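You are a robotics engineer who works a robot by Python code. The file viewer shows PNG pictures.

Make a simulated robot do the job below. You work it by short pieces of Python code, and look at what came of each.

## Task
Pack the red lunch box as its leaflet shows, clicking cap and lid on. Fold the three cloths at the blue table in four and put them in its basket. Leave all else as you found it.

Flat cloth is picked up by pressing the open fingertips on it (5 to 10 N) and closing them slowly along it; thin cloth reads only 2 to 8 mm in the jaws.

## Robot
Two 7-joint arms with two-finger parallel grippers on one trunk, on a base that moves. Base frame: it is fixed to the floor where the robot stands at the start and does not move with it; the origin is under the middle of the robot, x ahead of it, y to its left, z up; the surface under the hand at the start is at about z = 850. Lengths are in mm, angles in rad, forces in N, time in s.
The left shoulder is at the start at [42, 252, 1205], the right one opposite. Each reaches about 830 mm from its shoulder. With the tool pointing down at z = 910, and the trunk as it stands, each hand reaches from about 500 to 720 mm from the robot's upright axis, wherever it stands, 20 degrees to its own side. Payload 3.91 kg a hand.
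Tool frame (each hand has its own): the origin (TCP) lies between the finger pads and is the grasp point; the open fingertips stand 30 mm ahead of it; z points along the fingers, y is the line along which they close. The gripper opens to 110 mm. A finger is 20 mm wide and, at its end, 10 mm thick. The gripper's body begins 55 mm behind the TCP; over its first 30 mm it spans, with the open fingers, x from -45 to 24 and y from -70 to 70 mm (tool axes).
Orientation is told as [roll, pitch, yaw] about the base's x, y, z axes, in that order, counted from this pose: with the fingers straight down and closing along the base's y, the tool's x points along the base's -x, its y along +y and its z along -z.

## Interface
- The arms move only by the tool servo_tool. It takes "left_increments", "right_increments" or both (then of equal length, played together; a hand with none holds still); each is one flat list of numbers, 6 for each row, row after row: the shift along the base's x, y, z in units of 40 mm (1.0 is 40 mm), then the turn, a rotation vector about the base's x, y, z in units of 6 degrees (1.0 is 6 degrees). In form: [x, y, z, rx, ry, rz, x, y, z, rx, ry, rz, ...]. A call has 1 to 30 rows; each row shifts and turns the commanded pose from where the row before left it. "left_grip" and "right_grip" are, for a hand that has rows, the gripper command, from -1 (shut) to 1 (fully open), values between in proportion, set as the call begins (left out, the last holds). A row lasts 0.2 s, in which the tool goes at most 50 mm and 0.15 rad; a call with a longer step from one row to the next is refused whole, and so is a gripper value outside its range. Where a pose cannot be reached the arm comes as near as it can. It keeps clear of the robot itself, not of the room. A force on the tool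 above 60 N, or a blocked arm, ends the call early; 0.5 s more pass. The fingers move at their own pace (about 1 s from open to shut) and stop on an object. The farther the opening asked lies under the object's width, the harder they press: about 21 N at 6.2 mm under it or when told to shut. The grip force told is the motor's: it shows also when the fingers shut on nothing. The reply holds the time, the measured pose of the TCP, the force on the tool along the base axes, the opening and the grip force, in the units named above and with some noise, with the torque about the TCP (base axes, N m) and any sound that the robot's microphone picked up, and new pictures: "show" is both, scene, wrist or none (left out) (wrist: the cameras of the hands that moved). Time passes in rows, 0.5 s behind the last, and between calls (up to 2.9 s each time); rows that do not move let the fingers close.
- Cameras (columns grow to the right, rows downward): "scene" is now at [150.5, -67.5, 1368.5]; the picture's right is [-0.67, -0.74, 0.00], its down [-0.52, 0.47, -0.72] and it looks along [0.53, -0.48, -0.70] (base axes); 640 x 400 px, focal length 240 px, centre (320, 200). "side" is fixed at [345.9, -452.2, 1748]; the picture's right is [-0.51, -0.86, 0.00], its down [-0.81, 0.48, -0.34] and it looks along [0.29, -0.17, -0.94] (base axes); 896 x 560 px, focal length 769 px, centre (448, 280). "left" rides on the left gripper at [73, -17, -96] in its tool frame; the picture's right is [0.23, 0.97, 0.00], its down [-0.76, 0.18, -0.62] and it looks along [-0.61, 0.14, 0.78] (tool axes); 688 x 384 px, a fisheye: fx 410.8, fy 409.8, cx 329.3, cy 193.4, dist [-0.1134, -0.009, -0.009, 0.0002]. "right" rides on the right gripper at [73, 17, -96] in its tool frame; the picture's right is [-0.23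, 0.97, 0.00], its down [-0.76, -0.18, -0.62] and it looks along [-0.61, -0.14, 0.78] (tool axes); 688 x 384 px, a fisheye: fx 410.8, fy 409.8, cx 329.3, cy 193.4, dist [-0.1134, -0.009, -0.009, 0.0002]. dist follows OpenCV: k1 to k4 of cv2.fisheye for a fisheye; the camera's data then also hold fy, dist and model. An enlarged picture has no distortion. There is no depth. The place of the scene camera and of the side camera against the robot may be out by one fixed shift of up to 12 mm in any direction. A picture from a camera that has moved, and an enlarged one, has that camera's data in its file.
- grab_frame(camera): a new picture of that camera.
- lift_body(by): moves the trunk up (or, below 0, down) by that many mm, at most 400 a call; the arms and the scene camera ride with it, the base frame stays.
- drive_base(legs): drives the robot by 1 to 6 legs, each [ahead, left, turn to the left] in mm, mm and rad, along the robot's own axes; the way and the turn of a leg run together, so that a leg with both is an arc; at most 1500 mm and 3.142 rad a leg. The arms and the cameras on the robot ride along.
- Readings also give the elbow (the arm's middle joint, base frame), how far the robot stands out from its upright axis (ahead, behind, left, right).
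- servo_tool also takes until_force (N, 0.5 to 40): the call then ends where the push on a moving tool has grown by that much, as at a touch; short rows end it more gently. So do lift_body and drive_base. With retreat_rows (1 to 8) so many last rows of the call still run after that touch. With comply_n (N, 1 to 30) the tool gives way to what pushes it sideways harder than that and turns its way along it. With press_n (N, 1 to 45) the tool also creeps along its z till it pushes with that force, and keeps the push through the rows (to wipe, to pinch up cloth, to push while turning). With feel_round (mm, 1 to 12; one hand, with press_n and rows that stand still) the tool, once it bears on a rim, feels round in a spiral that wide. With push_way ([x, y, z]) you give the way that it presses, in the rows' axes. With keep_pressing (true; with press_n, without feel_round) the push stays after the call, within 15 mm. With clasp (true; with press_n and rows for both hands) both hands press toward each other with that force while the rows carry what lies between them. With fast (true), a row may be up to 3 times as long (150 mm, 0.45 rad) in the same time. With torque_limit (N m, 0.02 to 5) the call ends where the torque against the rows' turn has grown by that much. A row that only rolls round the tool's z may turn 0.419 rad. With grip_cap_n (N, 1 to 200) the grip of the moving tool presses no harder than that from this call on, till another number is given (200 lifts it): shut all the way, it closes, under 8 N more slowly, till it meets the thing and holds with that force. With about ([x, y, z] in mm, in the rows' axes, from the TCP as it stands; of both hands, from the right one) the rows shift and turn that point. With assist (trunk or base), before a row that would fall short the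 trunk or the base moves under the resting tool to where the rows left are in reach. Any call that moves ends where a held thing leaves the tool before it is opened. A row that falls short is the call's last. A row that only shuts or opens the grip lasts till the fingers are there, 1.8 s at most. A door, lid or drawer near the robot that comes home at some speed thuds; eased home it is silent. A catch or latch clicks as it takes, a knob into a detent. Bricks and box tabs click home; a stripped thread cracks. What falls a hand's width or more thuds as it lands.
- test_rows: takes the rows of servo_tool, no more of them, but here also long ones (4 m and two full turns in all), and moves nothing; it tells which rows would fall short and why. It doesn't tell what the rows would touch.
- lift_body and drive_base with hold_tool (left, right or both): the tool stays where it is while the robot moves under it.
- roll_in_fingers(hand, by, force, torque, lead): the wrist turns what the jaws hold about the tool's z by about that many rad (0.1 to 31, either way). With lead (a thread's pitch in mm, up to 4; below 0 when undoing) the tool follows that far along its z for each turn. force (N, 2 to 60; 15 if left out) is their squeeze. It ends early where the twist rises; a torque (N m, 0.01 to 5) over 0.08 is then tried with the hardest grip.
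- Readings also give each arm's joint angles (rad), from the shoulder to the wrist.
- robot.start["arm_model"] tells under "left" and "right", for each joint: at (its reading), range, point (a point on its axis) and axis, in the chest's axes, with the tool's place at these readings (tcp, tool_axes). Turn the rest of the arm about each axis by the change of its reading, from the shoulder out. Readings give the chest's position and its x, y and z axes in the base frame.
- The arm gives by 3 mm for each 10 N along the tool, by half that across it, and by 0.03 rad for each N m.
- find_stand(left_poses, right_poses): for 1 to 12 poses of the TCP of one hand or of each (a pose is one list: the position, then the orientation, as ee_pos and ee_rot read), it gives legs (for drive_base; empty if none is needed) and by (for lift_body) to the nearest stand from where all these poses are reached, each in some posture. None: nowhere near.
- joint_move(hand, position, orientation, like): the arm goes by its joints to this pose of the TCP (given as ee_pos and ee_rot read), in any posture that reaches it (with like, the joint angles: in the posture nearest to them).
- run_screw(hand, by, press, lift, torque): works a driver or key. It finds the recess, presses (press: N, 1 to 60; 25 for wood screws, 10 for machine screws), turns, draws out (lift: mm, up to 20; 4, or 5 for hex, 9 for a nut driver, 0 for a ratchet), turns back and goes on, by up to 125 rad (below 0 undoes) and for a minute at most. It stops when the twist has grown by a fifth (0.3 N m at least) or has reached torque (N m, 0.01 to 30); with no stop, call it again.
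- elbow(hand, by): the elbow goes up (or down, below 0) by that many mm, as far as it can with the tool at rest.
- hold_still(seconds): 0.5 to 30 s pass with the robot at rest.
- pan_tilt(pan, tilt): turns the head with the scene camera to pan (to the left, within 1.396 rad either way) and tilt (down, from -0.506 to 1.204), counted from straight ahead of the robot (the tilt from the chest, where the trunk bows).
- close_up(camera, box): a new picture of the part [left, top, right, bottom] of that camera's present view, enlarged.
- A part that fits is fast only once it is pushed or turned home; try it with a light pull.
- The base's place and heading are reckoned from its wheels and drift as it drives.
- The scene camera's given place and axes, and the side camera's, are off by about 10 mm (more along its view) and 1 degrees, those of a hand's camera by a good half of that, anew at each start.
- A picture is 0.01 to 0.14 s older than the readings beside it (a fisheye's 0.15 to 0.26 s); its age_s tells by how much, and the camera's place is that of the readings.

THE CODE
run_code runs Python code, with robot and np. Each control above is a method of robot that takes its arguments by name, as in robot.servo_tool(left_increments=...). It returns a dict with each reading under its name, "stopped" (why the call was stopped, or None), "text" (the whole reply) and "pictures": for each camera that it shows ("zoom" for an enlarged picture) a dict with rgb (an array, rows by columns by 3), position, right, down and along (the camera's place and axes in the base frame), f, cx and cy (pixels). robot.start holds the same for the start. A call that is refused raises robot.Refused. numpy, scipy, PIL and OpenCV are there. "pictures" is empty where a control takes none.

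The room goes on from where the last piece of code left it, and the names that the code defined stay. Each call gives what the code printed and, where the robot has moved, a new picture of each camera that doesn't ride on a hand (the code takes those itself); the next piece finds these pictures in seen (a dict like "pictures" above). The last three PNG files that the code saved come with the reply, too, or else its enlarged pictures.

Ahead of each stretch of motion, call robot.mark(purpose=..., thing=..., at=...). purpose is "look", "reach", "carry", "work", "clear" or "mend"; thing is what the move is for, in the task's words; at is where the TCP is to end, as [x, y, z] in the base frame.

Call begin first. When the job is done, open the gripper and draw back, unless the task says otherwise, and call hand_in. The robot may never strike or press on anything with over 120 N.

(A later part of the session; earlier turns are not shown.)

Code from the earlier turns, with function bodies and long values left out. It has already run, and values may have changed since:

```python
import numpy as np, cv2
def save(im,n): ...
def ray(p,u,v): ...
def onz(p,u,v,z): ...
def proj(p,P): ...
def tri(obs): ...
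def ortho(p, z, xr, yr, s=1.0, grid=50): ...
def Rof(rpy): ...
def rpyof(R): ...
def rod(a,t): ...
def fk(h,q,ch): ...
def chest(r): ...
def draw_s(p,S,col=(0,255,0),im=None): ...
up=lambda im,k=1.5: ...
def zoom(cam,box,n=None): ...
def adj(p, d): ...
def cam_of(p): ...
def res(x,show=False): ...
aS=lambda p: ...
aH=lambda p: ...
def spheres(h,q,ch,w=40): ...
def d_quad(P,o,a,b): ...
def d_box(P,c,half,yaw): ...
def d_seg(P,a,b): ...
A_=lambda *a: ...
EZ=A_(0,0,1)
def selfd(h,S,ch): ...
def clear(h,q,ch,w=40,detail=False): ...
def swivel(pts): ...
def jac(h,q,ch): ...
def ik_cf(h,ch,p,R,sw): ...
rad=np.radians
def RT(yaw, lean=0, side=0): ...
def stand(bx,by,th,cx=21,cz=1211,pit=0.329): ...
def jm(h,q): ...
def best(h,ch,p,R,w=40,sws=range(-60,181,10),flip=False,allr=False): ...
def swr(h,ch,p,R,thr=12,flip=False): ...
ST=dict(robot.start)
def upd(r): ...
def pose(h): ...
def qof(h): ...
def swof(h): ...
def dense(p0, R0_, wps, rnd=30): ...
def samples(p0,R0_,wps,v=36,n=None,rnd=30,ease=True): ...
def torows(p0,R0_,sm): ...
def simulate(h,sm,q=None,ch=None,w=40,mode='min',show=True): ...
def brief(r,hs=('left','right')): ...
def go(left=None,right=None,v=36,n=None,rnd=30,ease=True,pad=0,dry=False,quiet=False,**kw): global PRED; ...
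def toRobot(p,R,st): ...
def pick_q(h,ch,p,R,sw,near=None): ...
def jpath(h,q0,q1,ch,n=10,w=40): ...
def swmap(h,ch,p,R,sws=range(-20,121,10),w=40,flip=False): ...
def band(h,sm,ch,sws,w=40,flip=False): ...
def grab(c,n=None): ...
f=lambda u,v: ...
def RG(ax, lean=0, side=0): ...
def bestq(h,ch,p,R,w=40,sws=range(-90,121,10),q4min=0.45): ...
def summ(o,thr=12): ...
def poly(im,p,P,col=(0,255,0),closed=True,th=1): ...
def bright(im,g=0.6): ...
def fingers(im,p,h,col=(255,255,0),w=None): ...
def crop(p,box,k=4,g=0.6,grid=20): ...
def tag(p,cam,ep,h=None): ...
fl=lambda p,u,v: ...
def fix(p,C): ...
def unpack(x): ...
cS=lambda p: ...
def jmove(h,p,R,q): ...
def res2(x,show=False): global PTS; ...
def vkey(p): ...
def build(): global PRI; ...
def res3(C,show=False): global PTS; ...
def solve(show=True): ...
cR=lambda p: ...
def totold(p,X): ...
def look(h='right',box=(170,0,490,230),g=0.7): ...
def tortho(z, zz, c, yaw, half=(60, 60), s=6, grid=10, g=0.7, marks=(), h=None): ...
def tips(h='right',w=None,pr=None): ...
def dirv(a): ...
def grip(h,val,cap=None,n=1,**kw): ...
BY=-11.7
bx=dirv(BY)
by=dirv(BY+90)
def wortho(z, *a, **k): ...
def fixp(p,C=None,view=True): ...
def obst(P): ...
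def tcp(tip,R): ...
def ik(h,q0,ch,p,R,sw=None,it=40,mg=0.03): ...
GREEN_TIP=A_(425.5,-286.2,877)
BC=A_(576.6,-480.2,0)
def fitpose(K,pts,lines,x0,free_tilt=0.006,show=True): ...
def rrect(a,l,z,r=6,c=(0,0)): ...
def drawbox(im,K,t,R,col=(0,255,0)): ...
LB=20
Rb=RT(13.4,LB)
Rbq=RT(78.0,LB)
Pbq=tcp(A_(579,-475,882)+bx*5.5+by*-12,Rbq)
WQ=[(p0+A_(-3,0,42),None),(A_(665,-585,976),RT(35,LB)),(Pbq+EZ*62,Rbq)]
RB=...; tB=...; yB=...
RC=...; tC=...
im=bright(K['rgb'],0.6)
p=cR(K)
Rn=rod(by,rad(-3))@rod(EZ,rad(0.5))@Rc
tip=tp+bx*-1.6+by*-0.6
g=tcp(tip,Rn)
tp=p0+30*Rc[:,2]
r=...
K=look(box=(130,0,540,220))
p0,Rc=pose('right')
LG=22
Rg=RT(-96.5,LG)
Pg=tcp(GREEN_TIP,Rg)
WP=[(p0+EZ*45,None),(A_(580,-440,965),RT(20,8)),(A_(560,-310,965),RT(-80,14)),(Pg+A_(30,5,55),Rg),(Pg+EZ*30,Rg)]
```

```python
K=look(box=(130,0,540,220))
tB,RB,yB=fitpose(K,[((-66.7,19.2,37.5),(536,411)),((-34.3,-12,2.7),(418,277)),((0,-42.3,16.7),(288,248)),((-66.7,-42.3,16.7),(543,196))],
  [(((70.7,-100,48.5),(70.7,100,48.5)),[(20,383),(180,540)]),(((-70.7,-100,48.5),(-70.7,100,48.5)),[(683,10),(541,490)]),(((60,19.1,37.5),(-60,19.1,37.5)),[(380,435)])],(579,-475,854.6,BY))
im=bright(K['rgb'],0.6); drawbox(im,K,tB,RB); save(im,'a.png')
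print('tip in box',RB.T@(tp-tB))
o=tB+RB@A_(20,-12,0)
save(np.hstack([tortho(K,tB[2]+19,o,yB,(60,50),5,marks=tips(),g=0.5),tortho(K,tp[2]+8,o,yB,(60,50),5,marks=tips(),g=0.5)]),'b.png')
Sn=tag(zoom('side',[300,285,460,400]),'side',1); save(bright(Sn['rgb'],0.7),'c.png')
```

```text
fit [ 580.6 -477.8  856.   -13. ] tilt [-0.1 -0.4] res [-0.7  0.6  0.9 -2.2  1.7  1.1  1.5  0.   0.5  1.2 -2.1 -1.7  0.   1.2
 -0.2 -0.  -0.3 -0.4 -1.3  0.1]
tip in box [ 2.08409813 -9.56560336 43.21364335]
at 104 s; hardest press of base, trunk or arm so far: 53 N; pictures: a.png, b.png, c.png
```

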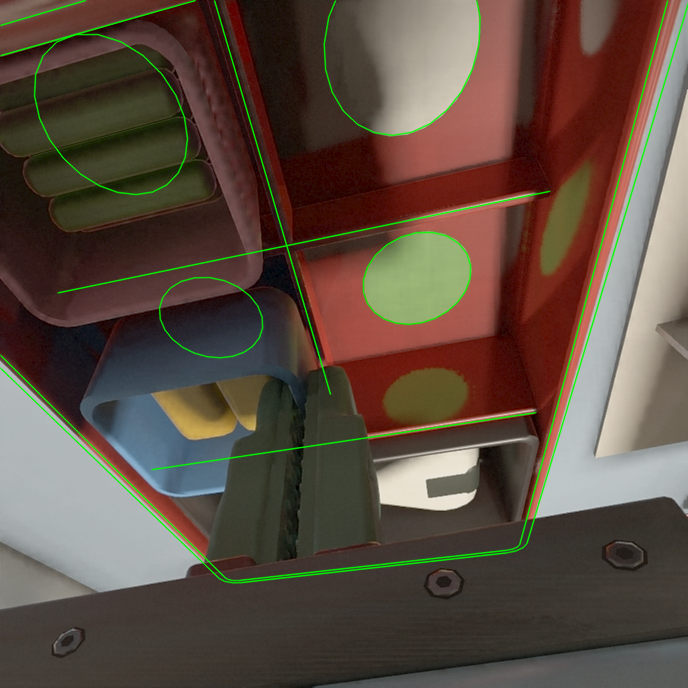

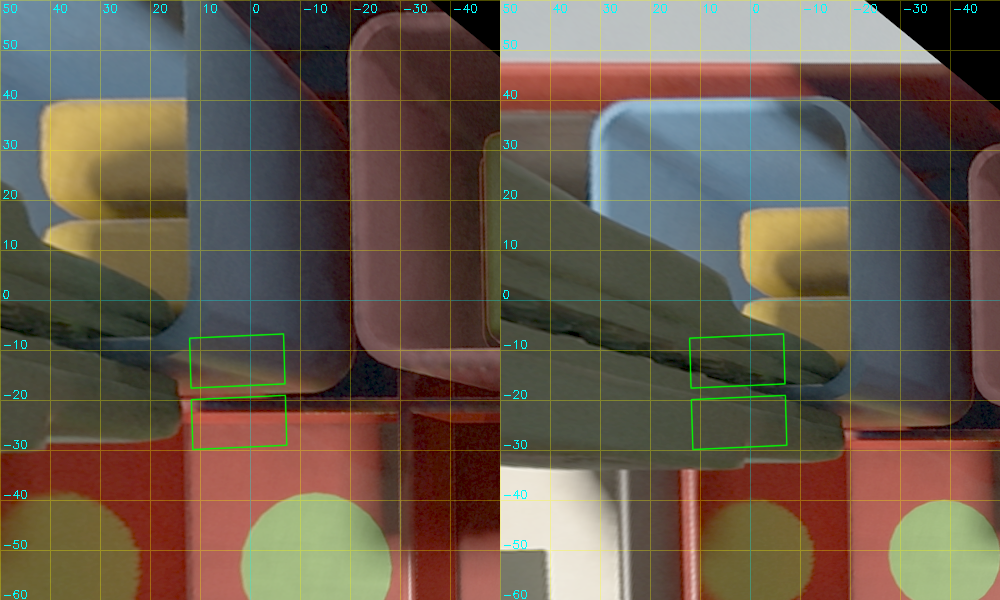

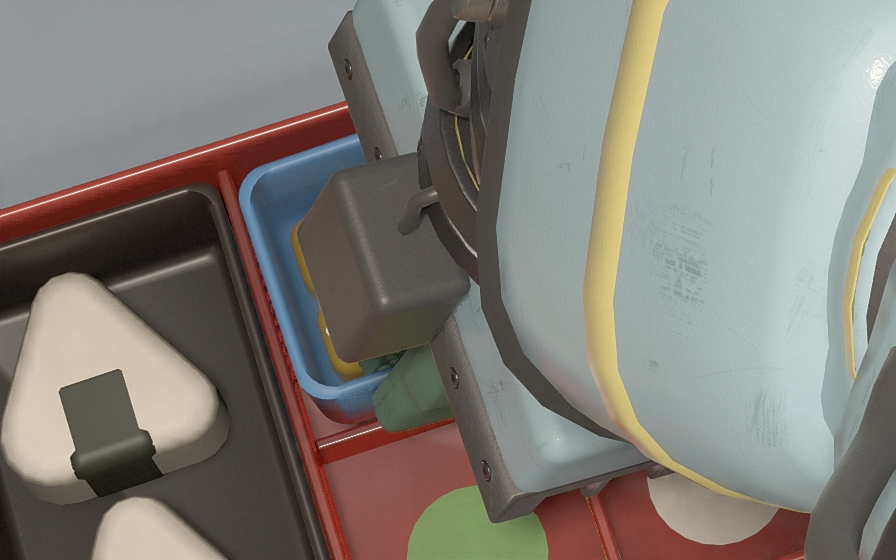

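```python
robot.mark(purpose='carry',thing='blue cup into its cell',at=[579,-500,909])
p0,Rc=pose('right'); g=p0+bx*3.2+by*-2.3
r=go(right=[(g+EZ*0.5,None),(g-EZ*3,None),(g-EZ*24,None)],v=6,rnd=1,until_force=3.5)
p0,Rc=pose('right'); tp=p0+30*Rc[:,2]; print(tp)
if tp[2]<886:
    robot.mark(purpose='clear',thing='blue cup',at=[float(x) for x in p0+EZ*45])
    r=grip('right',12/55-1,cap=200)
K=look(box=(130,0,540,220)); save(bright(K['rgb'],0.7),'a.png')
p0,Rc=pose('right')
WP=[(p0+EZ*48,None),(A_(585,-450,965),RT(150,10)),(A_(560,-310,965),RT(240,14)),(Pg+A_(30,5,55),Rg),(Pg+EZ*30,Rg)]
SM=go(right=WP,v=42,rnd=15,dry=True)
```

```text
t 105.2 stopped: stopped in row 6 (right hand): the force on the tool changed by as much as was asked; the commanded pose now lies on the row's line, as far along as the tool got
  right [579.8, -500.5, 912.2] [ -2.7 -19.9  79.6] w 2.3 gf 12.9 F [-0.6, 0.3, -0.2] T [-0.06, -0.06, -0.04] sw 26 [ 0.39  2.04 -1.14  1.66 -0.22  0.59  1.22] {'leaf': 33}
  * right joints allow a turn about the tool's z of : [2.793, -4.712]
  * hardest press of base, trunk or arm so far : 53 N
  * stops so far : 2
  * stopped in row 6 (right hand) : the force on the tool changed by as much as was asked; the commanded pose now lies on the row's line, as far along as the tool got
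[ 583.02876557 -490.73169502  884.019239  ]
t 105.8 stopped: None
  right [579.8, -500.4, 912.3] [ -2.7 -19.9  79.6] w 12.2 gf 0.0 F [-0.5, 0.2, 0.2] T [-0.05, -0.06, -0.03] sw 26 [ 0.39  2.04 -1.14  1.66 -0.22  0.59  1.22] {'leaf': 33}
  * left_mean force : [0.28, 0.07, 0.21]
  * right_mean force : [-0.58, 0.24, 0.22]
  * right joints allow a turn about the tool's z of : [2.793, -4.712]
  * hardest press of base, trunk or arm so far : 53 N
  * stops so far : 2
right
0 [ 580. -500.  933.] ok sw 25 [ 0.4   2.09 -1.14  1.69 -0.21  0.62  1.23] {'leaf': 44}
1 [ 580. -498.  960.] ok sw 26 [ 0.41  2.15 -1.12  1.7  -0.21  0.68  1.21] {'leaf': 63}
2 [ 581. -493.  961.] ok sw 27 [ 0.39  2.15 -1.08  1.69 -0.28  0.71  1.15] {'leaf': 68}
3 [ 581. -487.  962.] ok sw 27 [ 0.37  2.14 -1.04  1.69 -0.34  0.75  1.09] {'leaf': 73, 'dark': 76}
4 [ 582. -482.  962.] ok sw 29 [ 0.35  2.14 -0.99  1.68 -0.41  0.78  1.03] {'leaf': 76, 'dark': 70}
5 [ 582. -476.  963.] ok sw 30 [ 0.33  2.13 -0.95  1.68 -0.47  0.81  0.97] {'leaf': 79, 'dark': 66}
6 [ 583. -471.  963.] ok sw 30 [ 0.31  2.13 -0.9   1.69 -0.53  0.83  0.91] {'dark': 62}
7 [ 583. -465.  964.] ok sw 31 [ 0.29  2.13 -0.85  1.69 -0.6   0.85  0.85] {'dark': 59}
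8 [ 584. -459.  964.] ok sw 32 [ 0.26  2.12 -0.81  1.7  -0.66  0.87  0.79] {'dark': 54}
9 [ 585. -454.  965.] ok sw 33 [ 0.24  2.13 -0.76  1.71 -0.72  0.89  0.73] {'dark': 51}
10 [ 584. -446.  965.] ok sw 34 [ 0.22  2.13 -0.71  1.73 -0.78  0.91  0.67] {'dark': 49}
11 [ 582. -434.  965.] ok sw 35 [ 0.19  2.12 -0.66  1.75 -0.83  0.93  0.61] {'dark': 48}
12 [ 580. -421.  965.] ok sw 37 [ 0.17  2.12 -0.61  1.78 -0.88  0.95  0.55] {'dark': 49}
13 [ 578. -409.  965.] ok sw 38 [ 0.15  2.12 -0.56  1.8  -0.93  0.97  0.49] {'dark': 50}
14 [ 575. -397.  965.] ok sw 39 [ 0.12  2.11 -0.5   1.83 -0.98  0.99  0.43] {'dark': 52}
15 [ 573. -384.  965.] ok sw 40 [ 0.08  2.11 -0.44  1.86 -1.03  1.    0.37] {'dark': 55}
16 [ 571. -372.  965.] ok sw 41 [ 0.05  2.12 -0.38  1.88 -1.07  1.02  0.31] {'dark': 58}
17 [ 569. -360.  965.] ok sw 42 [ 0.01  2.12 -0.32  1.91 -1.11  1.03  0.25] {'dark': 63}
18 [ 567. -347.  965.] ok sw 43 [-0.03  2.12 -0.26  1.93 -1.15  1.04  0.18] {'dark': 68}
19 [ 564. -335.  965.] ok sw 43 [-0.07  2.13 -0.2   1.96 -1.19  1.05  0.12] {'leaf': 80, 'dark': 74}
20 [ 562. -323.  965.] ok sw 44 [-0.11  2.15 -0.15  1.98 -1.22  1.06  0.05] {'leaf': 77}
21 [ 558. -310.  965.] ok sw 44 [-0.15  2.17 -0.1   2.01 -1.26  1.06 -0.01] {'leaf': 75}
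22 [ 528. -298.  963.] ok sw 42 [-0.17  2.22 -0.08  2.13 -1.32  1.04  0.02] {'leaf': 60}
23 [ 495. -285.  962.] ok sw 40 [-0.21  2.28 -0.03  2.25 -1.39  1.03  0.07] {'leaf': 50}
24 [ 462. -272.  959.] ok sw 38 [-0.27  2.35  0.03  2.36 -1.46  1.01  0.15] {'leaf': 49}
25 [ 438. -273.  944.] ok sw 36 [-0.34  2.38  0.04  2.43 -1.55  0.98  0.26] {'leaf': 46}
26 [ 427. -275.  935.] ok sw 35 [-0.38  2.38  0.04  2.46 -1.6   0.96  0.33] {'leaf': 44}
every row is in reach
at 106 s; hardest press of base, trunk or arm so far: 53 N; pictures: scene, side, a.png
```

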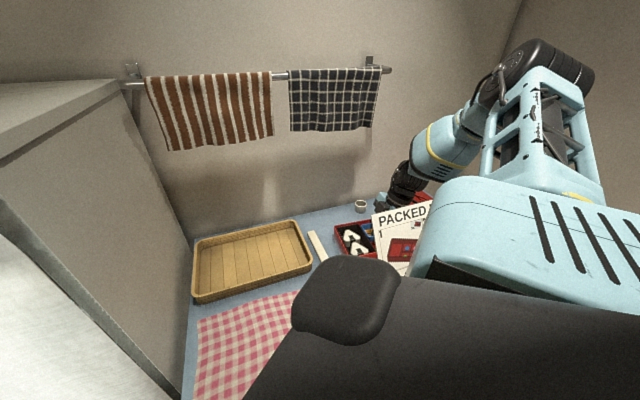

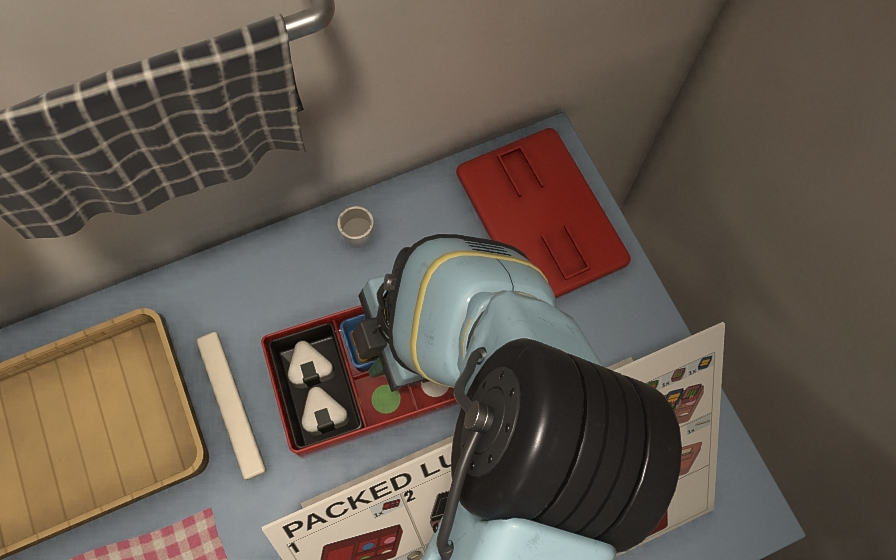

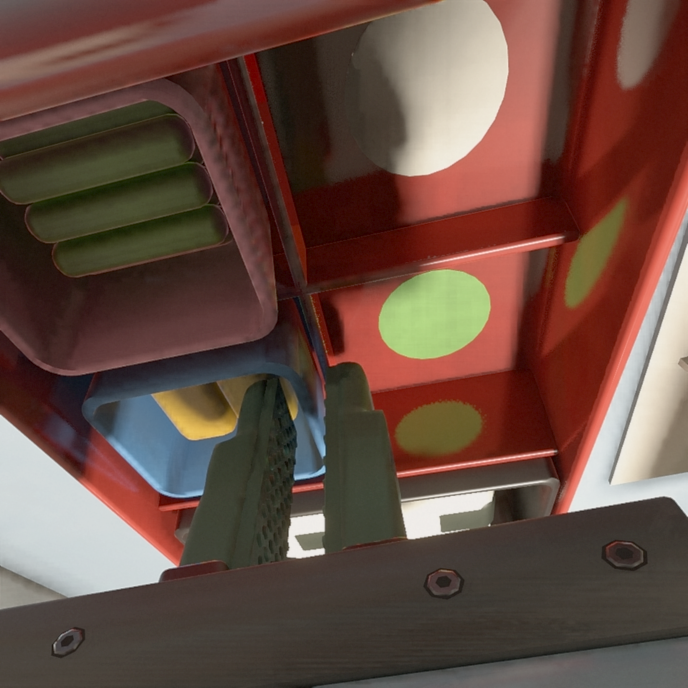

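```python
robot.mark(purpose='reach',thing='green cup',at=[float(x) for x in Pg])
r=go(right=WP,v=42,rnd=15,pad=1,right_grip=16/55-1)
K=look(box=(130,0,510,220)); save(bright(K['rgb'],0.7),'a.png'); p0,Rc=pose('right'); tp=p0+30*Rc[:,2]; print(tp)
save(tortho(K,886,tp,-6.5,(80,60),5,marks=tips(),g=0.8),'b.png')
Sn=tag(zoom('side',[250,280,490,460]),'side',1); save(bright(Sn['rgb'],0.8),'c.png')
```

```text
t 111.6 stopped: None
  right [426.3, -275.3, 935.1] [ -0.1 -22.1 -96.6] w 16.3 gf 0.1 F [0.1, -0.2, -0.3] T [0.02, 0.02, 0.01] sw 40 [-0.39  2.32  0.08  2.46 -1.62  1.03  0.32] {'leaf': 40}
  * right joints allow a turn about the tool's z of : [2.618, -3.316]
  * hardest press of base, trunk or arm so far : 53 N
  * stops so far : 2
[ 424.94210039 -286.51278576  907.30738328]
at 112 s; hardest press of base, trunk or arm so far: 53 N; pictures: scene, side, a.png, b.png, c.png
```

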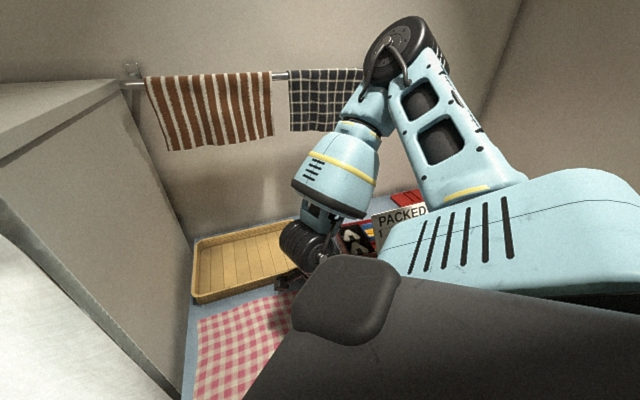

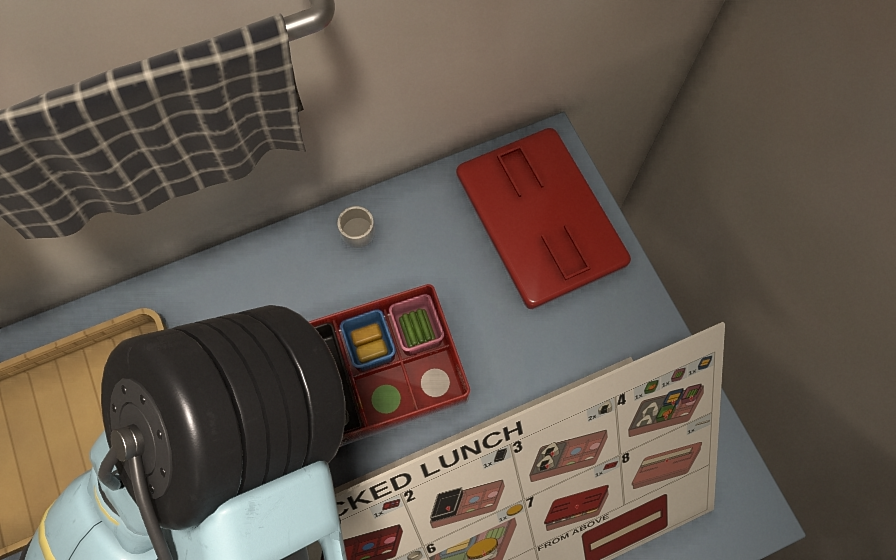

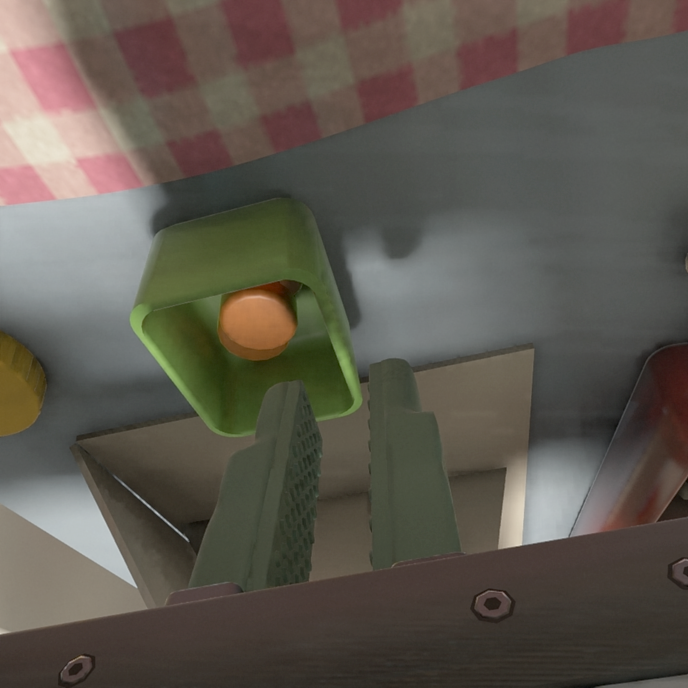

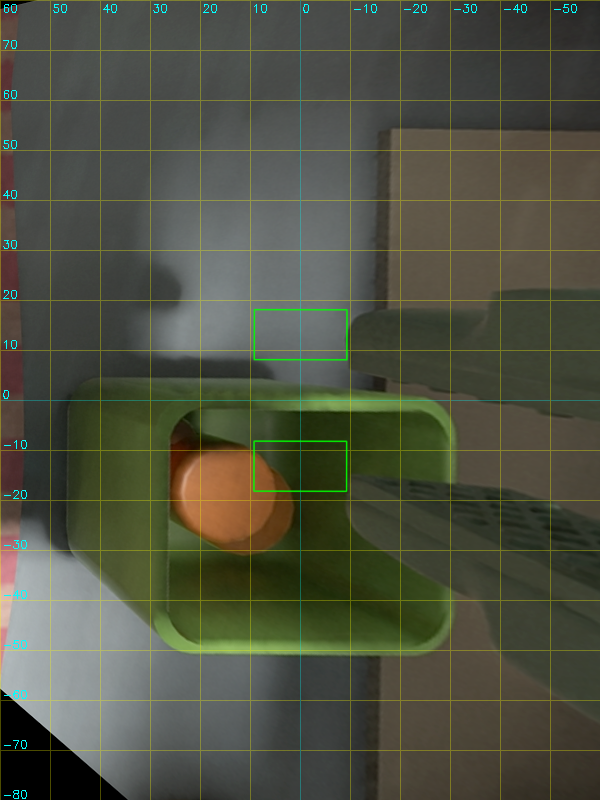

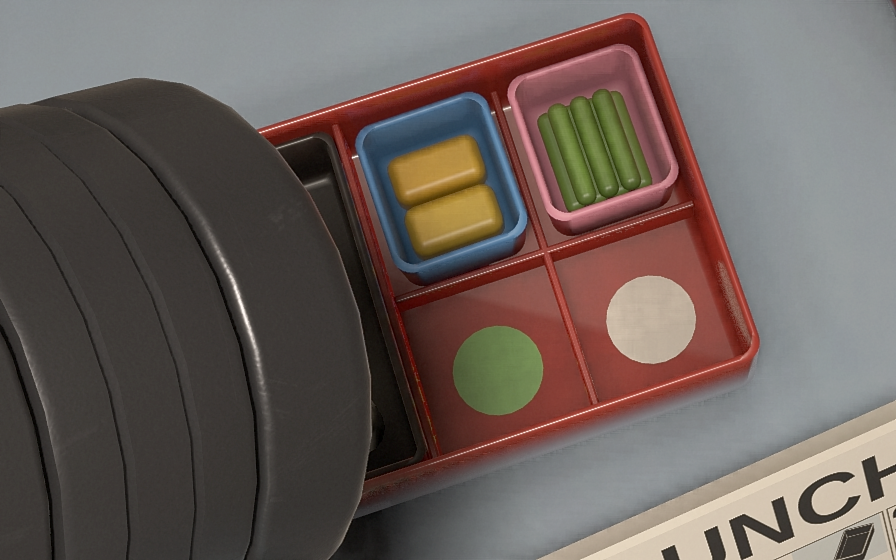

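```python
tip=A_(tp[0],tp[1],877)+dirv(-6.5)*-0.8+dirv(83.5)*0.0; g=tcp(tip,Rg)
simulate('right',samples(*pose('right'),[(g,None)]),w=16)
r=go(right=[(g+EZ*18,Rg),(g,None)],v=12,rnd=5,until_force=4)
assert r['stopped'] is None
r=grip('right',-1,cap=14); assert 1<ST['right_width']<5
Rgq=rod(bx,rad(3))@RT(168.0,LG); Pgq=tcp(A_(579,-475.5,882)+bx*-34.3+by*-37,Rgq)
p0,Rc=pose('right')
WQ=[(p0+A_(0,3,40),None),(A_(490,-275,966),None),(A_(555,-305,976),RT(-115,LG)),(A_(565,-430,976),RT(-170,LG)),(Pgq+EZ*62,Rgq)]
SM=go(right=WQ,v=38,rnd=20,dry=True)
```

```text
0 [ 426. -275.  927.] ok sw 39 [-0.42  2.32  0.09  2.45 -1.64  1.02  0.34] {'leaf': 37}
1 [ 426. -275.  911.] ok sw 38 [-0.5   2.32  0.1   2.43 -1.69  1.    0.38] {'leaf': 31}
2 [ 425. -275.  905.] ok sw 38 [-0.52  2.32  0.11  2.42 -1.71  0.99  0.4 ] {'leaf': 30}
t 113.3 stopped: None
  right [426.1, -275.7, 904.6] [ -0.2 -22.2 -96.5] w 16.3 gf 0.1 F [0.0, -0.2, -0.4] T [0.01, 0.01, 0.01] sw 38 [-0.52  2.32  0.11  2.42 -1.7   0.99  0.39] {'leaf': 29}
  * right joints allow a turn about the tool's z of : [2.618, -3.316]
  * hardest press of base, trunk or arm so far : 53 N
  * stops so far : 2
t 114.4 stopped: None
  right [426.0, -275.3, 905.5] [ -0.3 -21.7 -96.5] w 2.3 gf 19.4 F [0.1, -0.3, 2.7] T [0.04, 0.18, 0.01] sw 39 [-0.52  2.31  0.1   2.42 -1.71  0.99  0.39] {'leaf': 28}
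  * left_mean force : [0.37, -0.33, 0.17]
  * right_mean force : [0.1, -0.21, 0.55]
  * right joints allow a turn about the tool's z of : [2.618, -3.316]
  * hardest press of base, trunk or arm so far : 53 N
  * stops so far : 2
right
0 [ 426. -274.  924.] ok sw 39 [-0.44  2.31  0.09  2.44 -1.65  1.01  0.35] {'leaf': 35}
1 [ 440. -273.  950.] ok sw 40 [-0.32  2.31  0.07  2.43 -1.54  1.05  0.23] {'leaf': 47}
2 [ 475. -274.  961.] ok sw 41 [-0.27  2.3   0.05  2.32 -1.46  1.08  0.08] {'leaf': 49}
3 [ 504. -281.  968.] ok sw 41 [-0.25  2.28  0.04  2.22 -1.39  1.11  0.  ] {'leaf': 56}
4 [ 529. -293.  972.] ok sw 42 [-0.24  2.25  0.02  2.11 -1.31  1.14 -0.03] {'leaf': 65}
5 [ 551. -305.  975.] ok sw 42 [-0.24  2.23  0.    2.01 -1.25  1.18 -0.05] {'leaf': 76}
6 [ 556. -320.  976.] ok sw 42 [-0.2   2.2  -0.04  1.96 -1.21  1.19 -0.02] {'leaf': 77, 'dark': 79}
7 [ 557. -336.  976.] ok sw 43 [-0.16  2.17 -0.1   1.93 -1.18  1.21  0.02] {'leaf': 76, 'dark': 69, 'brown': 76}
8 [ 559. -352.  976.] ok sw 43 [-0.11  2.14 -0.16  1.9  -1.14  1.22  0.06] {'leaf': 77, 'dark': 60, 'brown': 76}
9 [ 560. -368.  976.] ok sw 43 [-0.06  2.11 -0.22  1.86 -1.11  1.23  0.1 ] {'dark': 52}
10 [ 561. -383.  976.] ok sw 43 [-0.01  2.1  -0.29  1.83 -1.07  1.23  0.13] {'dark': 45}
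11 [ 563. -399.  976.] ok sw 43 [ 0.04  2.08 -0.36  1.79 -1.03  1.24  0.17] {'dark': 39}
12 [ 564. -415.  976.] ok sw 42 [ 0.08  2.07 -0.43  1.75 -0.99  1.24  0.2 ] {'dark': 34}
13 [ 564. -433.  976.] ok sw 41 [ 0.13  2.06 -0.51  1.7  -0.94  1.23  0.22] {'dark': 31}
14 [ 559. -457.  975.] ok sw 39 [ 0.22  2.06 -0.64  1.67 -0.87  1.22  0.22] {'dark': 33}
15 [ 554. -481.  973.] ok sw 37 [ 0.29  2.06 -0.76  1.62 -0.8   1.2   0.2 ] {'dark': 38}
16 [ 550. -500.  972.] ok sw 35 [ 0.33  2.06 -0.85  1.59 -0.74  1.2   0.19] {'dark': 44}
17 [ 549. -509.  972.] ok sw 35 [ 0.35  2.06 -0.89  1.57 -0.72  1.19  0.19] {'dark': 45}
every row is in reach
at 114 s; hardest press of base, trunk or arm so far: 53 N; pictures: scene, side
```

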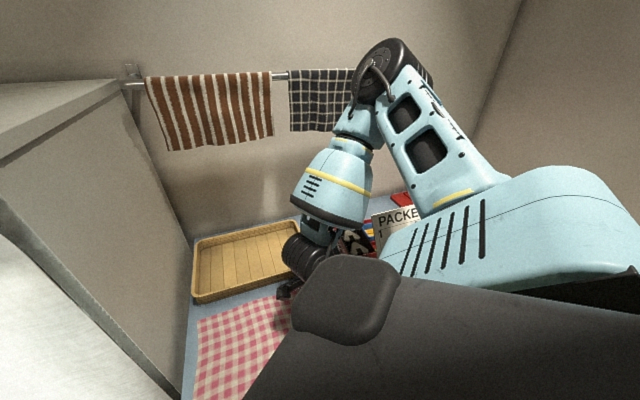

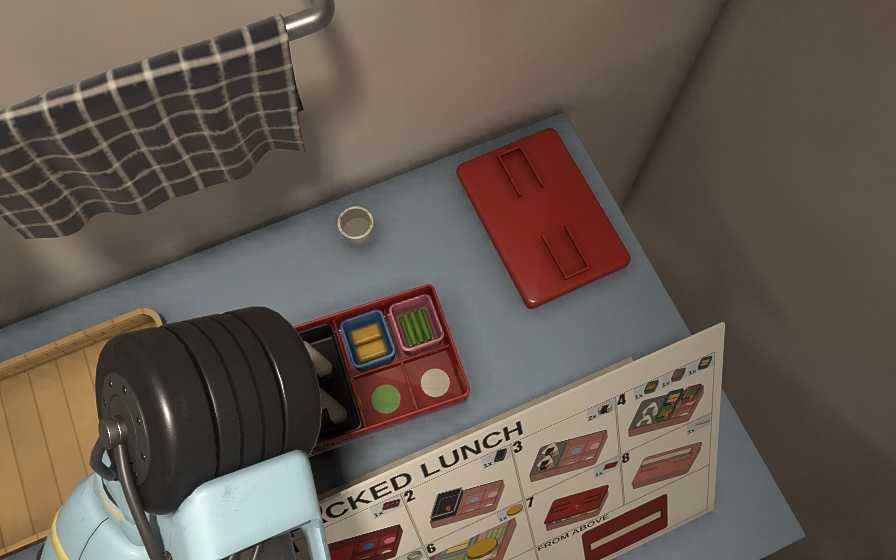

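```python
robot.mark(purpose='carry',thing='green cup into its cell',at=[float(x) for x in Pgq])
WQ[-1]=(Pgq+EZ*58,Rgq)
r=go(right=WQ,v=38,rnd=20,pad=1)
K=look(box=(130,0,540,220)); im=bright(K['rgb'],0.6); save(im,'a.png'); p0,Rc=pose('right'); tp=p0+30*Rc[:,2]; print(tp)
im=im.copy(); drawbox(im,K,tB,RB); save(im,'b.png')
save(tortho(K,tp[2]+9,tp,BY,(60,70),5,marks=tips(),g=0.6),'c.png')
```

```text
t 118.4 stopped: None
  right [548.7, -508.9, 967.6] [ -2.8 -22.  169.1] w 2.3 gf 13.2 F [0.3, 0.3, -1.0] T [-0.04, 0.07, 0.01] sw 35 [ 0.34  2.05 -0.88  1.57 -0.72  1.19  0.19] {'dark': 47}
  * right joints allow a turn about the tool's z of : [3.665, -3.316]
  * hardest press of base, trunk or arm so far : 53 N
  * stops so far : 2
[ 537.95616117 -505.33063259  939.81817962]
at 118 s; hardest press of base, trunk or arm so far: 53 N; pictures: scene, side, a.png, b.png, c.png
```

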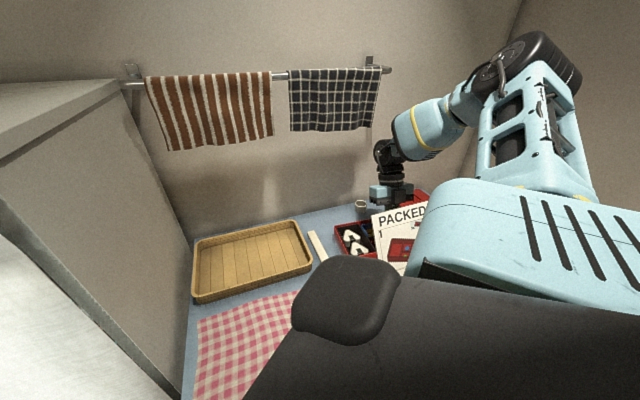

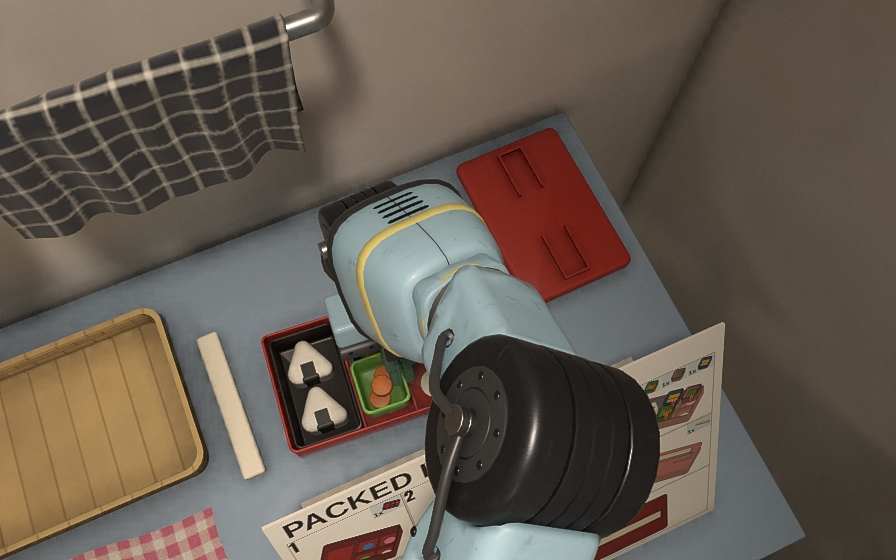

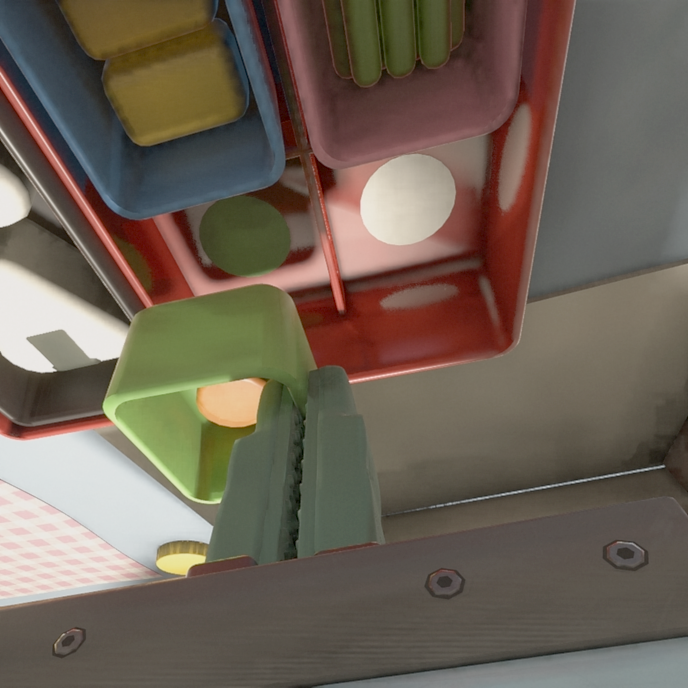

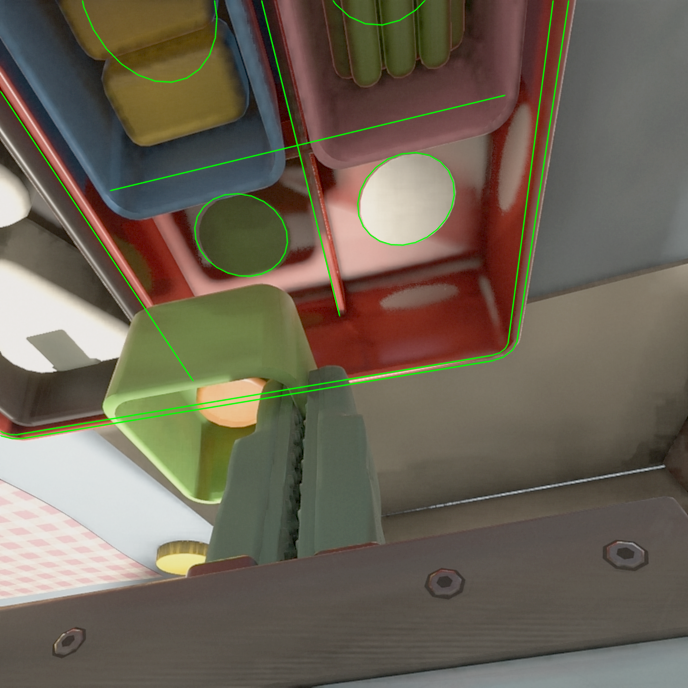

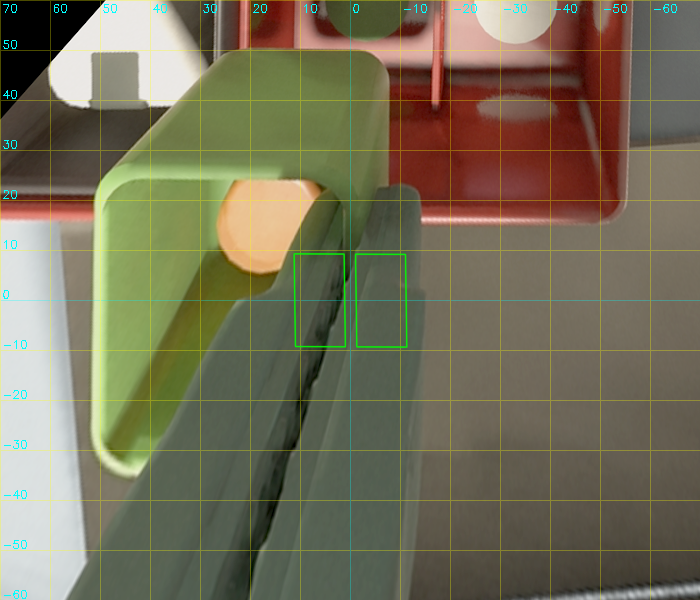

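```python
tB,RB,yB=fitpose(K,[((-34.3,-12,2.7),(245,236)),((-34.3,-73,2.7),(408.5,199)),((0,-42.3,16.7),(305,151)),((-66.7,-42.3,16.7),(342,314)),((-68.1,101.9,50),(12,434)),((-68.1,-101.9,50),(512,348))],
  [(((60,-104.5,48.5),(-60,-104.5,48.5)),[(574,10),(527,300)]),(((-70.7,-100,48.5),(-70.7,100,48.5)),[(380,378),(80,432)]),(((60,19.1,37.5),(-60,19.1,37.5)),[(20,110),(140,290)])],(579,-475,854.6,BY))
print('tip in box',RB.T@(tp-tB))
Sn=tag(zoom('side',[320,330,448,440]),'side',1)
cg=BC+bx*-34.3+by*-12
save(np.hstack([tortho(Sn,850.8+(tp[2]+9-tB[2]),cg,BY,(50,45),6),tortho(Sn,888,cg,BY,(50,45),6)]),'a.png')
```

```text
fit [ 579.2 -479.   855.4  -12.8] tilt [ 0.3 -0.6] res [ 0.1 -1.5 -0.7  0.1 -1.7 -0.2  0.4  3.   0.5  0.9 -0.6 -1.  -2.9 -2.5
 -1.2 -0.1 -2.6  0.2 -1.1 -0.4 -1.6 -3.7  0.5 -0.6  0.7 -1.7  0.1]
tip in box [-33.65230628 -34.2425862   84.95694472]
at 118 s; hardest press of base, trunk or arm so far: 53 N; pictures: a.png
```

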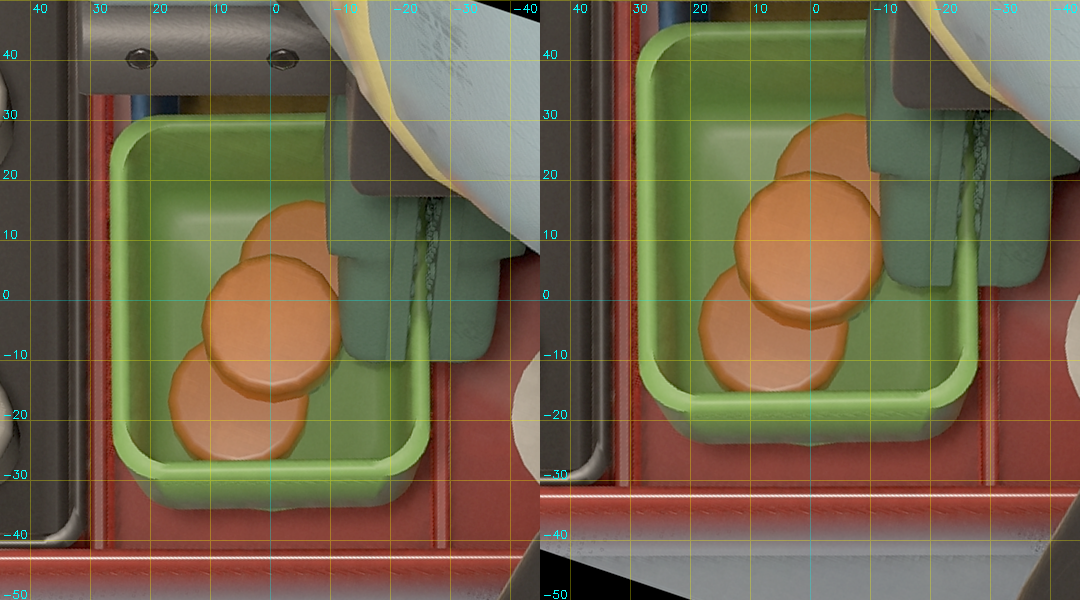

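```python
g=p0+bx*-0.5+by*-0.5; Rn=rod(EZ,rad(-0.6))@Rc
r=go(right=[(g-EZ*8,Rn),(g-EZ*63,None)],v=9,rnd=3,until_force=3.5)
p0,Rc=pose('right'); tp=p0+30*Rc[:,2]; print(tp)
if tp[2]<886:
    robot.mark(purpose='clear',thing='green cup',at=[float(x) for x in p0+EZ*45])
    r=grip('right',12/55-1,cap=200)
Sn=tag(zoom('side',[320,330,448,440]),'side',1); save(Sn['rgb'],'a.png')
```

```text
t 121.6 stopped: stopped in row 9 (right hand): the force on the tool changed by as much as was asked; the commanded pose now lies on the row's line, as far along as the tool got
  right [548.4, -509.6, 910.2] [ -2.8 -22.4 168.8] w 2.3 gf 12.5 F [0.5, -0.1, -0.4] T [-0.03, 0.04, 0.0] sw 36 [ 0.26  1.92 -0.85  1.51 -0.79  1.13  0.21] {'leaf': 62}
  * right joints allow a turn about the tool's z of : [3.84, -3.316]
  * hardest press of base, trunk or arm so far : 53 N
  * stops so far : 2
  * stopped in row 9 (right hand) : the force on the tool changed by as much as was asked; the commanded pose now lies on the row's line, as far along as the tool got
[ 537.4836489  -505.93921662  882.49743796]
t 122.1 stopped: None
  right [548.7, -508.7, 910.2] [ -2.8 -22.4 168.8] w 12.2 gf 0.0 F [0.4, 0.0, -0.7] T [0.01, 0.08, -0.01] sw 36 [ 0.26  1.92 -0.84  1.51 -0.79  1.13  0.22] {'leaf': 62}
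  * left_mean force : [0.38, -0.34, 0.0]
  * right_mean force : [0.34, -0.05, -0.38]
  * right joints allow a turn about the tool's z of : [3.84, -3.316]
  * hardest press of base, trunk or arm so far : 53 N
  * stops so far : 2
at 122 s; hardest press of base, trunk or arm so far: 53 N; pictures: scene, side, a.png
```

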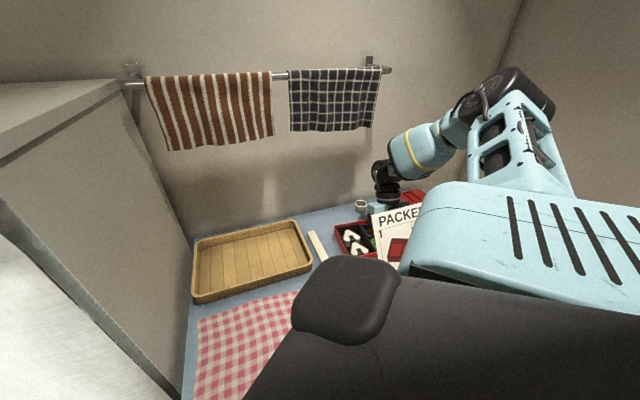

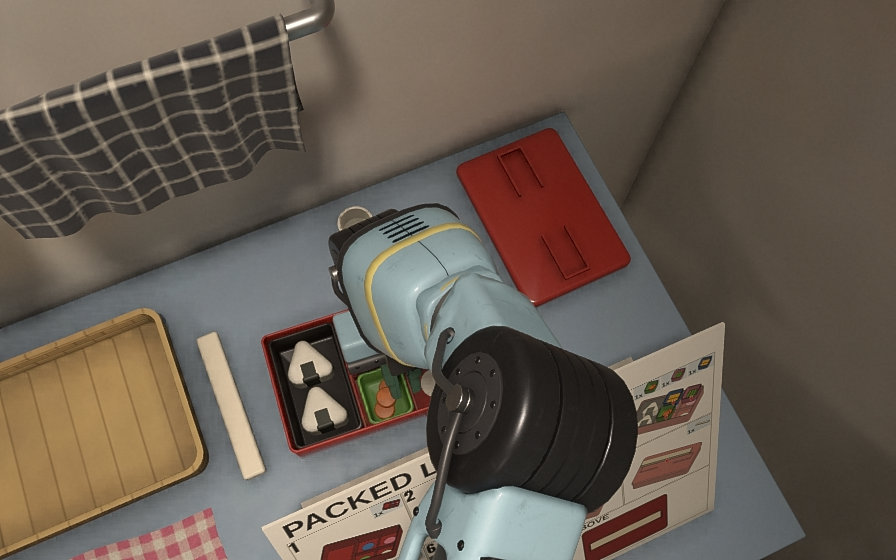

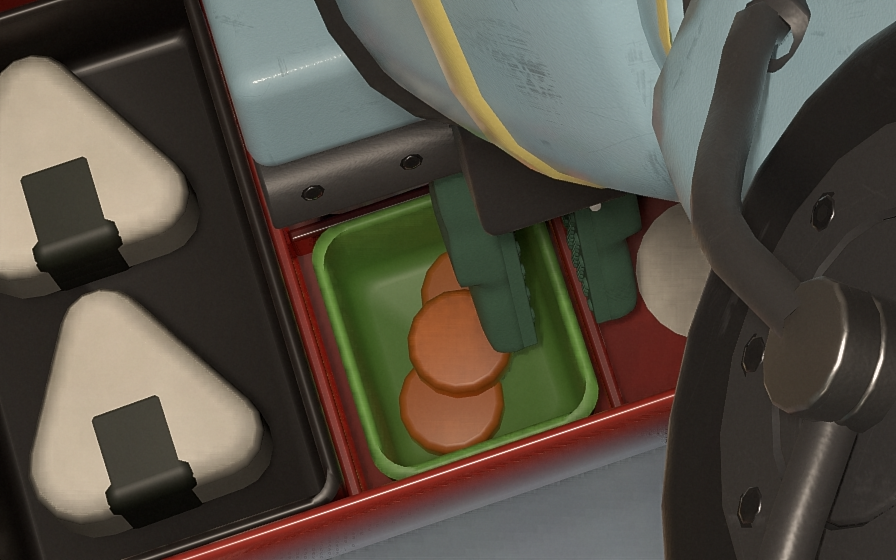

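```python
p0,Rc=pose('right')
LPt=22; Rt=RT(-14,LPt); Pt=tcp([755,-553,879],Rt)
WP=[(p0+A_(2,0,48),None),(A_(590,-480,965),RT(230,10)),(A_(660,-510,960),RT(310,16)),(Pt+A_(-5,0,32),Rt)]
SM=go(right=WP,v=42,rnd=15,dry=True)
q=simulate('right',SM['right'],show=False)[-1]
sm=samples(*SM['right'][-1],[(Pt,None)]);q=simulate('right',sm,q=q,w=56)[-1]
Rtq=RT(-101.7,LPt); Ptq=tcp(A_(579,-477,882)+bx*-28.5+by*-73,Rtq)
WQ=[(Pt+A_(-5,0,40),None),(A_(660,-545,972),RT(-45,LPt)),(Ptq+EZ*62,Rtq),(Ptq,None)]
sm=samples(Pt,Rt,WQ,v=38);q=simulate('right',sm,q=q,w=45)[-1]
```

```text
right
0 [ 550. -509.  930.] ok sw 35 [ 0.29  1.97 -0.86  1.53 -0.76  1.15  0.21] {'leaf': 72, 'dark': 66}
1 [ 552. -508.  958.] ok sw 35 [ 0.32  2.03 -0.86  1.55 -0.75  1.19  0.18] {'dark': 48}
2 [ 557. -504.  959.] ok sw 36 [ 0.31  2.03 -0.83  1.57 -0.81  1.18  0.11] {'dark': 45}
3 [ 562. -501.  960.] ok sw 38 [ 0.31  2.03 -0.8   1.6  -0.87  1.17  0.04] {'dark': 41}
4 [ 567. -497.  961.] ok sw 39 [ 0.32  2.03 -0.78  1.62 -0.93  1.15 -0.04] {'dark': 40}
5 [ 571. -494.  962.] ok sw 40 [ 0.32  2.03 -0.76  1.65 -0.99  1.13 -0.11] {'dark': 40}
6 [ 576. -490.  963.] ok sw 41 [ 0.33  2.04 -0.75  1.67 -1.04  1.11 -0.18] {'dark': 40}
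7 [ 581. -487.  963.] ok sw 41 [ 0.34  2.04 -0.74  1.7  -1.09  1.08 -0.26] {'dark': 42}
8 [ 586. -483.  964.] ok sw 42 [ 0.35  2.04 -0.73  1.73 -1.14  1.06 -0.34] {'dark': 44}
9 [ 591. -481.  965.] ok sw 43 [ 0.36  2.05 -0.73  1.75 -1.19  1.03 -0.42] {'dark': 46}
10 [ 597. -483.  964.] ok sw 44 [ 0.36  2.03 -0.72  1.74 -1.24  1.04 -0.53] {'dark': 43}
11 [ 604. -486.  964.] ok sw 44 [ 0.36  2.02 -0.71  1.73 -1.28  1.04 -0.64] {'dark': 41}
12 [ 611. -489.  964.] ok sw 45 [ 0.36  2.01 -0.7   1.72 -1.32  1.03 -0.75] {'dark': 39}
13 [ 617. -492.  963.] ok sw 46 [ 0.36  2.01 -0.69  1.72 -1.36  1.02 -0.87] {'dark': 38}
14 [ 624. -495.  963.] ok sw 46 [ 0.36  2.   -0.69  1.71 -1.39  1.01 -0.98] {'dark': 37}
15 [ 631. -497.  962.] ok sw 46 [ 0.37  1.99 -0.7   1.7  -1.42  0.99 -1.1 ] {'dark': 36}
16 [ 638. -500.  962.] ok sw 47 [ 0.38  1.98 -0.7   1.7  -1.45  0.97 -1.23] {'dark': 35}
17 [ 644. -503.  961.] ok sw 47 [ 0.39  1.98 -0.71  1.69 -1.47  0.95 -1.36] {'dark': 34}
18 [ 651. -506.  961.] ok sw 47 [ 0.4   1.97 -0.72  1.68 -1.49  0.92 -1.49] {'dark': 33}
19 [ 658. -509.  960.] ok sw 48 [ 0.41  1.96 -0.73  1.66 -1.5   0.89 -1.63] {'dark': 32}
20 [ 671. -515.  957.] ok sw 48 [ 0.42  1.94 -0.74  1.62 -1.51  0.86 -1.79] {'wall': 78, 'dark': 29}
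21 [ 687. -524.  953.] ok sw 50 [ 0.43  1.9  -0.74  1.55 -1.51  0.82 -1.96] {'wall': 67, 'dark': 25}
22 [ 704. -532.  948.] ok sw 52 [ 0.45  1.86 -0.74  1.48 -1.5   0.79 -2.15] {'leaf': 80, 'wall': 57, 'dark': 23}
23 [ 721. -541.  944.] ok sw 54 [ 0.46  1.81 -0.73  1.4  -1.48  0.77 -2.36] {'leaf': 76, 'wall': 47, 'dark': 24}
24 [ 733. -547.  940.] ok sw 57 [ 0.48  1.76 -0.72  1.33 -1.45  0.76 -2.53] {'leaf': 72, 'wall': 40, 'dark': 28}
25 [ 739. -550.  939.] ok sw 58 [ 0.49  1.74 -0.71  1.29 -1.44  0.76 -2.61] {'leaf': 71, 'wall': 36, 'dark': 31}
every row is in reach
0 [ 740. -550.  930.] ok sw 59 [ 0.49  1.72 -0.7   1.28 -1.46  0.76 -2.61] {'leaf': 64, 'wall': 35, 'dark': 38}
1 [ 743. -550.  913.] ok sw 61 [ 0.48  1.67 -0.68  1.24 -1.5   0.76 -2.61] {'leaf': 47, 'wall': 32, 'dark': 55}
2 [ 744. -550.  907.] ok sw 61 [ 0.48  1.65 -0.68  1.23 -1.51  0.76 -2.61] {'leaf': 41, 'wall': 31, 'dark': 60}
0 [ 742. -550.  925.] ok sw 59 [ 0.48  1.7  -0.69  1.26 -1.47  0.76 -2.61] {'leaf': 58, 'wall': 33, 'dark': 43}
1 [ 732. -550.  947.] ok sw 55 [ 0.47  1.79 -0.73  1.34 -1.44  0.74 -2.52] {'leaf': 77, 'wall': 41, 'dark': 23}
2 [ 715. -549.  955.] ok sw 50 [ 0.45  1.87 -0.77  1.44 -1.46  0.72 -2.32] {'wall': 53, 'dark': 20}
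3 [ 697. -547.  960.] ok sw 46 [ 0.43  1.93 -0.8   1.53 -1.49  0.7  -2.11] {'wall': 65, 'dark': 24}
4 [ 680. -546.  966.] ok sw 43 [ 0.42  1.99 -0.83  1.6  -1.52  0.7  -1.92] {'wall': 77, 'dark': 32}
5 [ 663. -545.  970.] ok sw 40 [ 0.4   2.04 -0.84  1.67 -1.54  0.71 -1.75] {'dark': 41}
6 [ 647. -544.  972.] ok sw 38 [ 0.39  2.08 -0.85  1.72 -1.55  0.73 -1.59] {'leaf': 78, 'dark': 49}
7 [ 632. -542.  972.] ok sw 36 [ 0.37  2.1  -0.86  1.77 -1.56  0.76 -1.44] {'leaf': 75, 'dark': 57}
8 [ 618. -540.  972.] ok sw 35 [ 0.36  2.13 -0.86  1.81 -1.56  0.78 -1.3 ] {'leaf': 73, 'dark': 64}
9 [ 603. -539.  972.] ok sw 34 [ 0.35  2.15 -0.87  1.84 -1.55  0.81 -1.17] {'leaf': 72, 'dark': 71}
10 [ 588. -537.  972.] ok sw 33 [ 0.35  2.16 -0.87  1.87 -1.53  0.83 -1.05] {'leaf': 70, 'dark': 78}
11 [ 574. -536.  972.] ok sw 32 [ 0.35  2.18 -0.88  1.9  -1.5   0.86 -0.94] {'leaf': 69}
12 [ 559. -534.  972.] ok sw 31 [ 0.35  2.19 -0.89  1.93 -1.47  0.88 -0.84] {'leaf': 69}
13 [ 545. -532.  970.] ok sw 30 [ 0.34  2.2  -0.91  1.95 -1.44  0.89 -0.74] {'leaf': 67}
14 [ 539. -532.  949.] ok sw 30 [ 0.31  2.16 -0.91  1.94 -1.47  0.87 -0.65] {'leaf': 52}
15 [ 539. -532.  922.] ok sw 30 [ 0.26  2.1  -0.89  1.92 -1.53  0.85 -0.6 ] {'leaf': 33}
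16 [ 539. -532.  910.] ok sw 30 [ 0.24  2.07 -0.88  1.91 -1.56  0.85 -0.58] {'leaf': 26}
at 122 s; hardest press of base, trunk or arm so far: 53 N; pictures: scene, side
```

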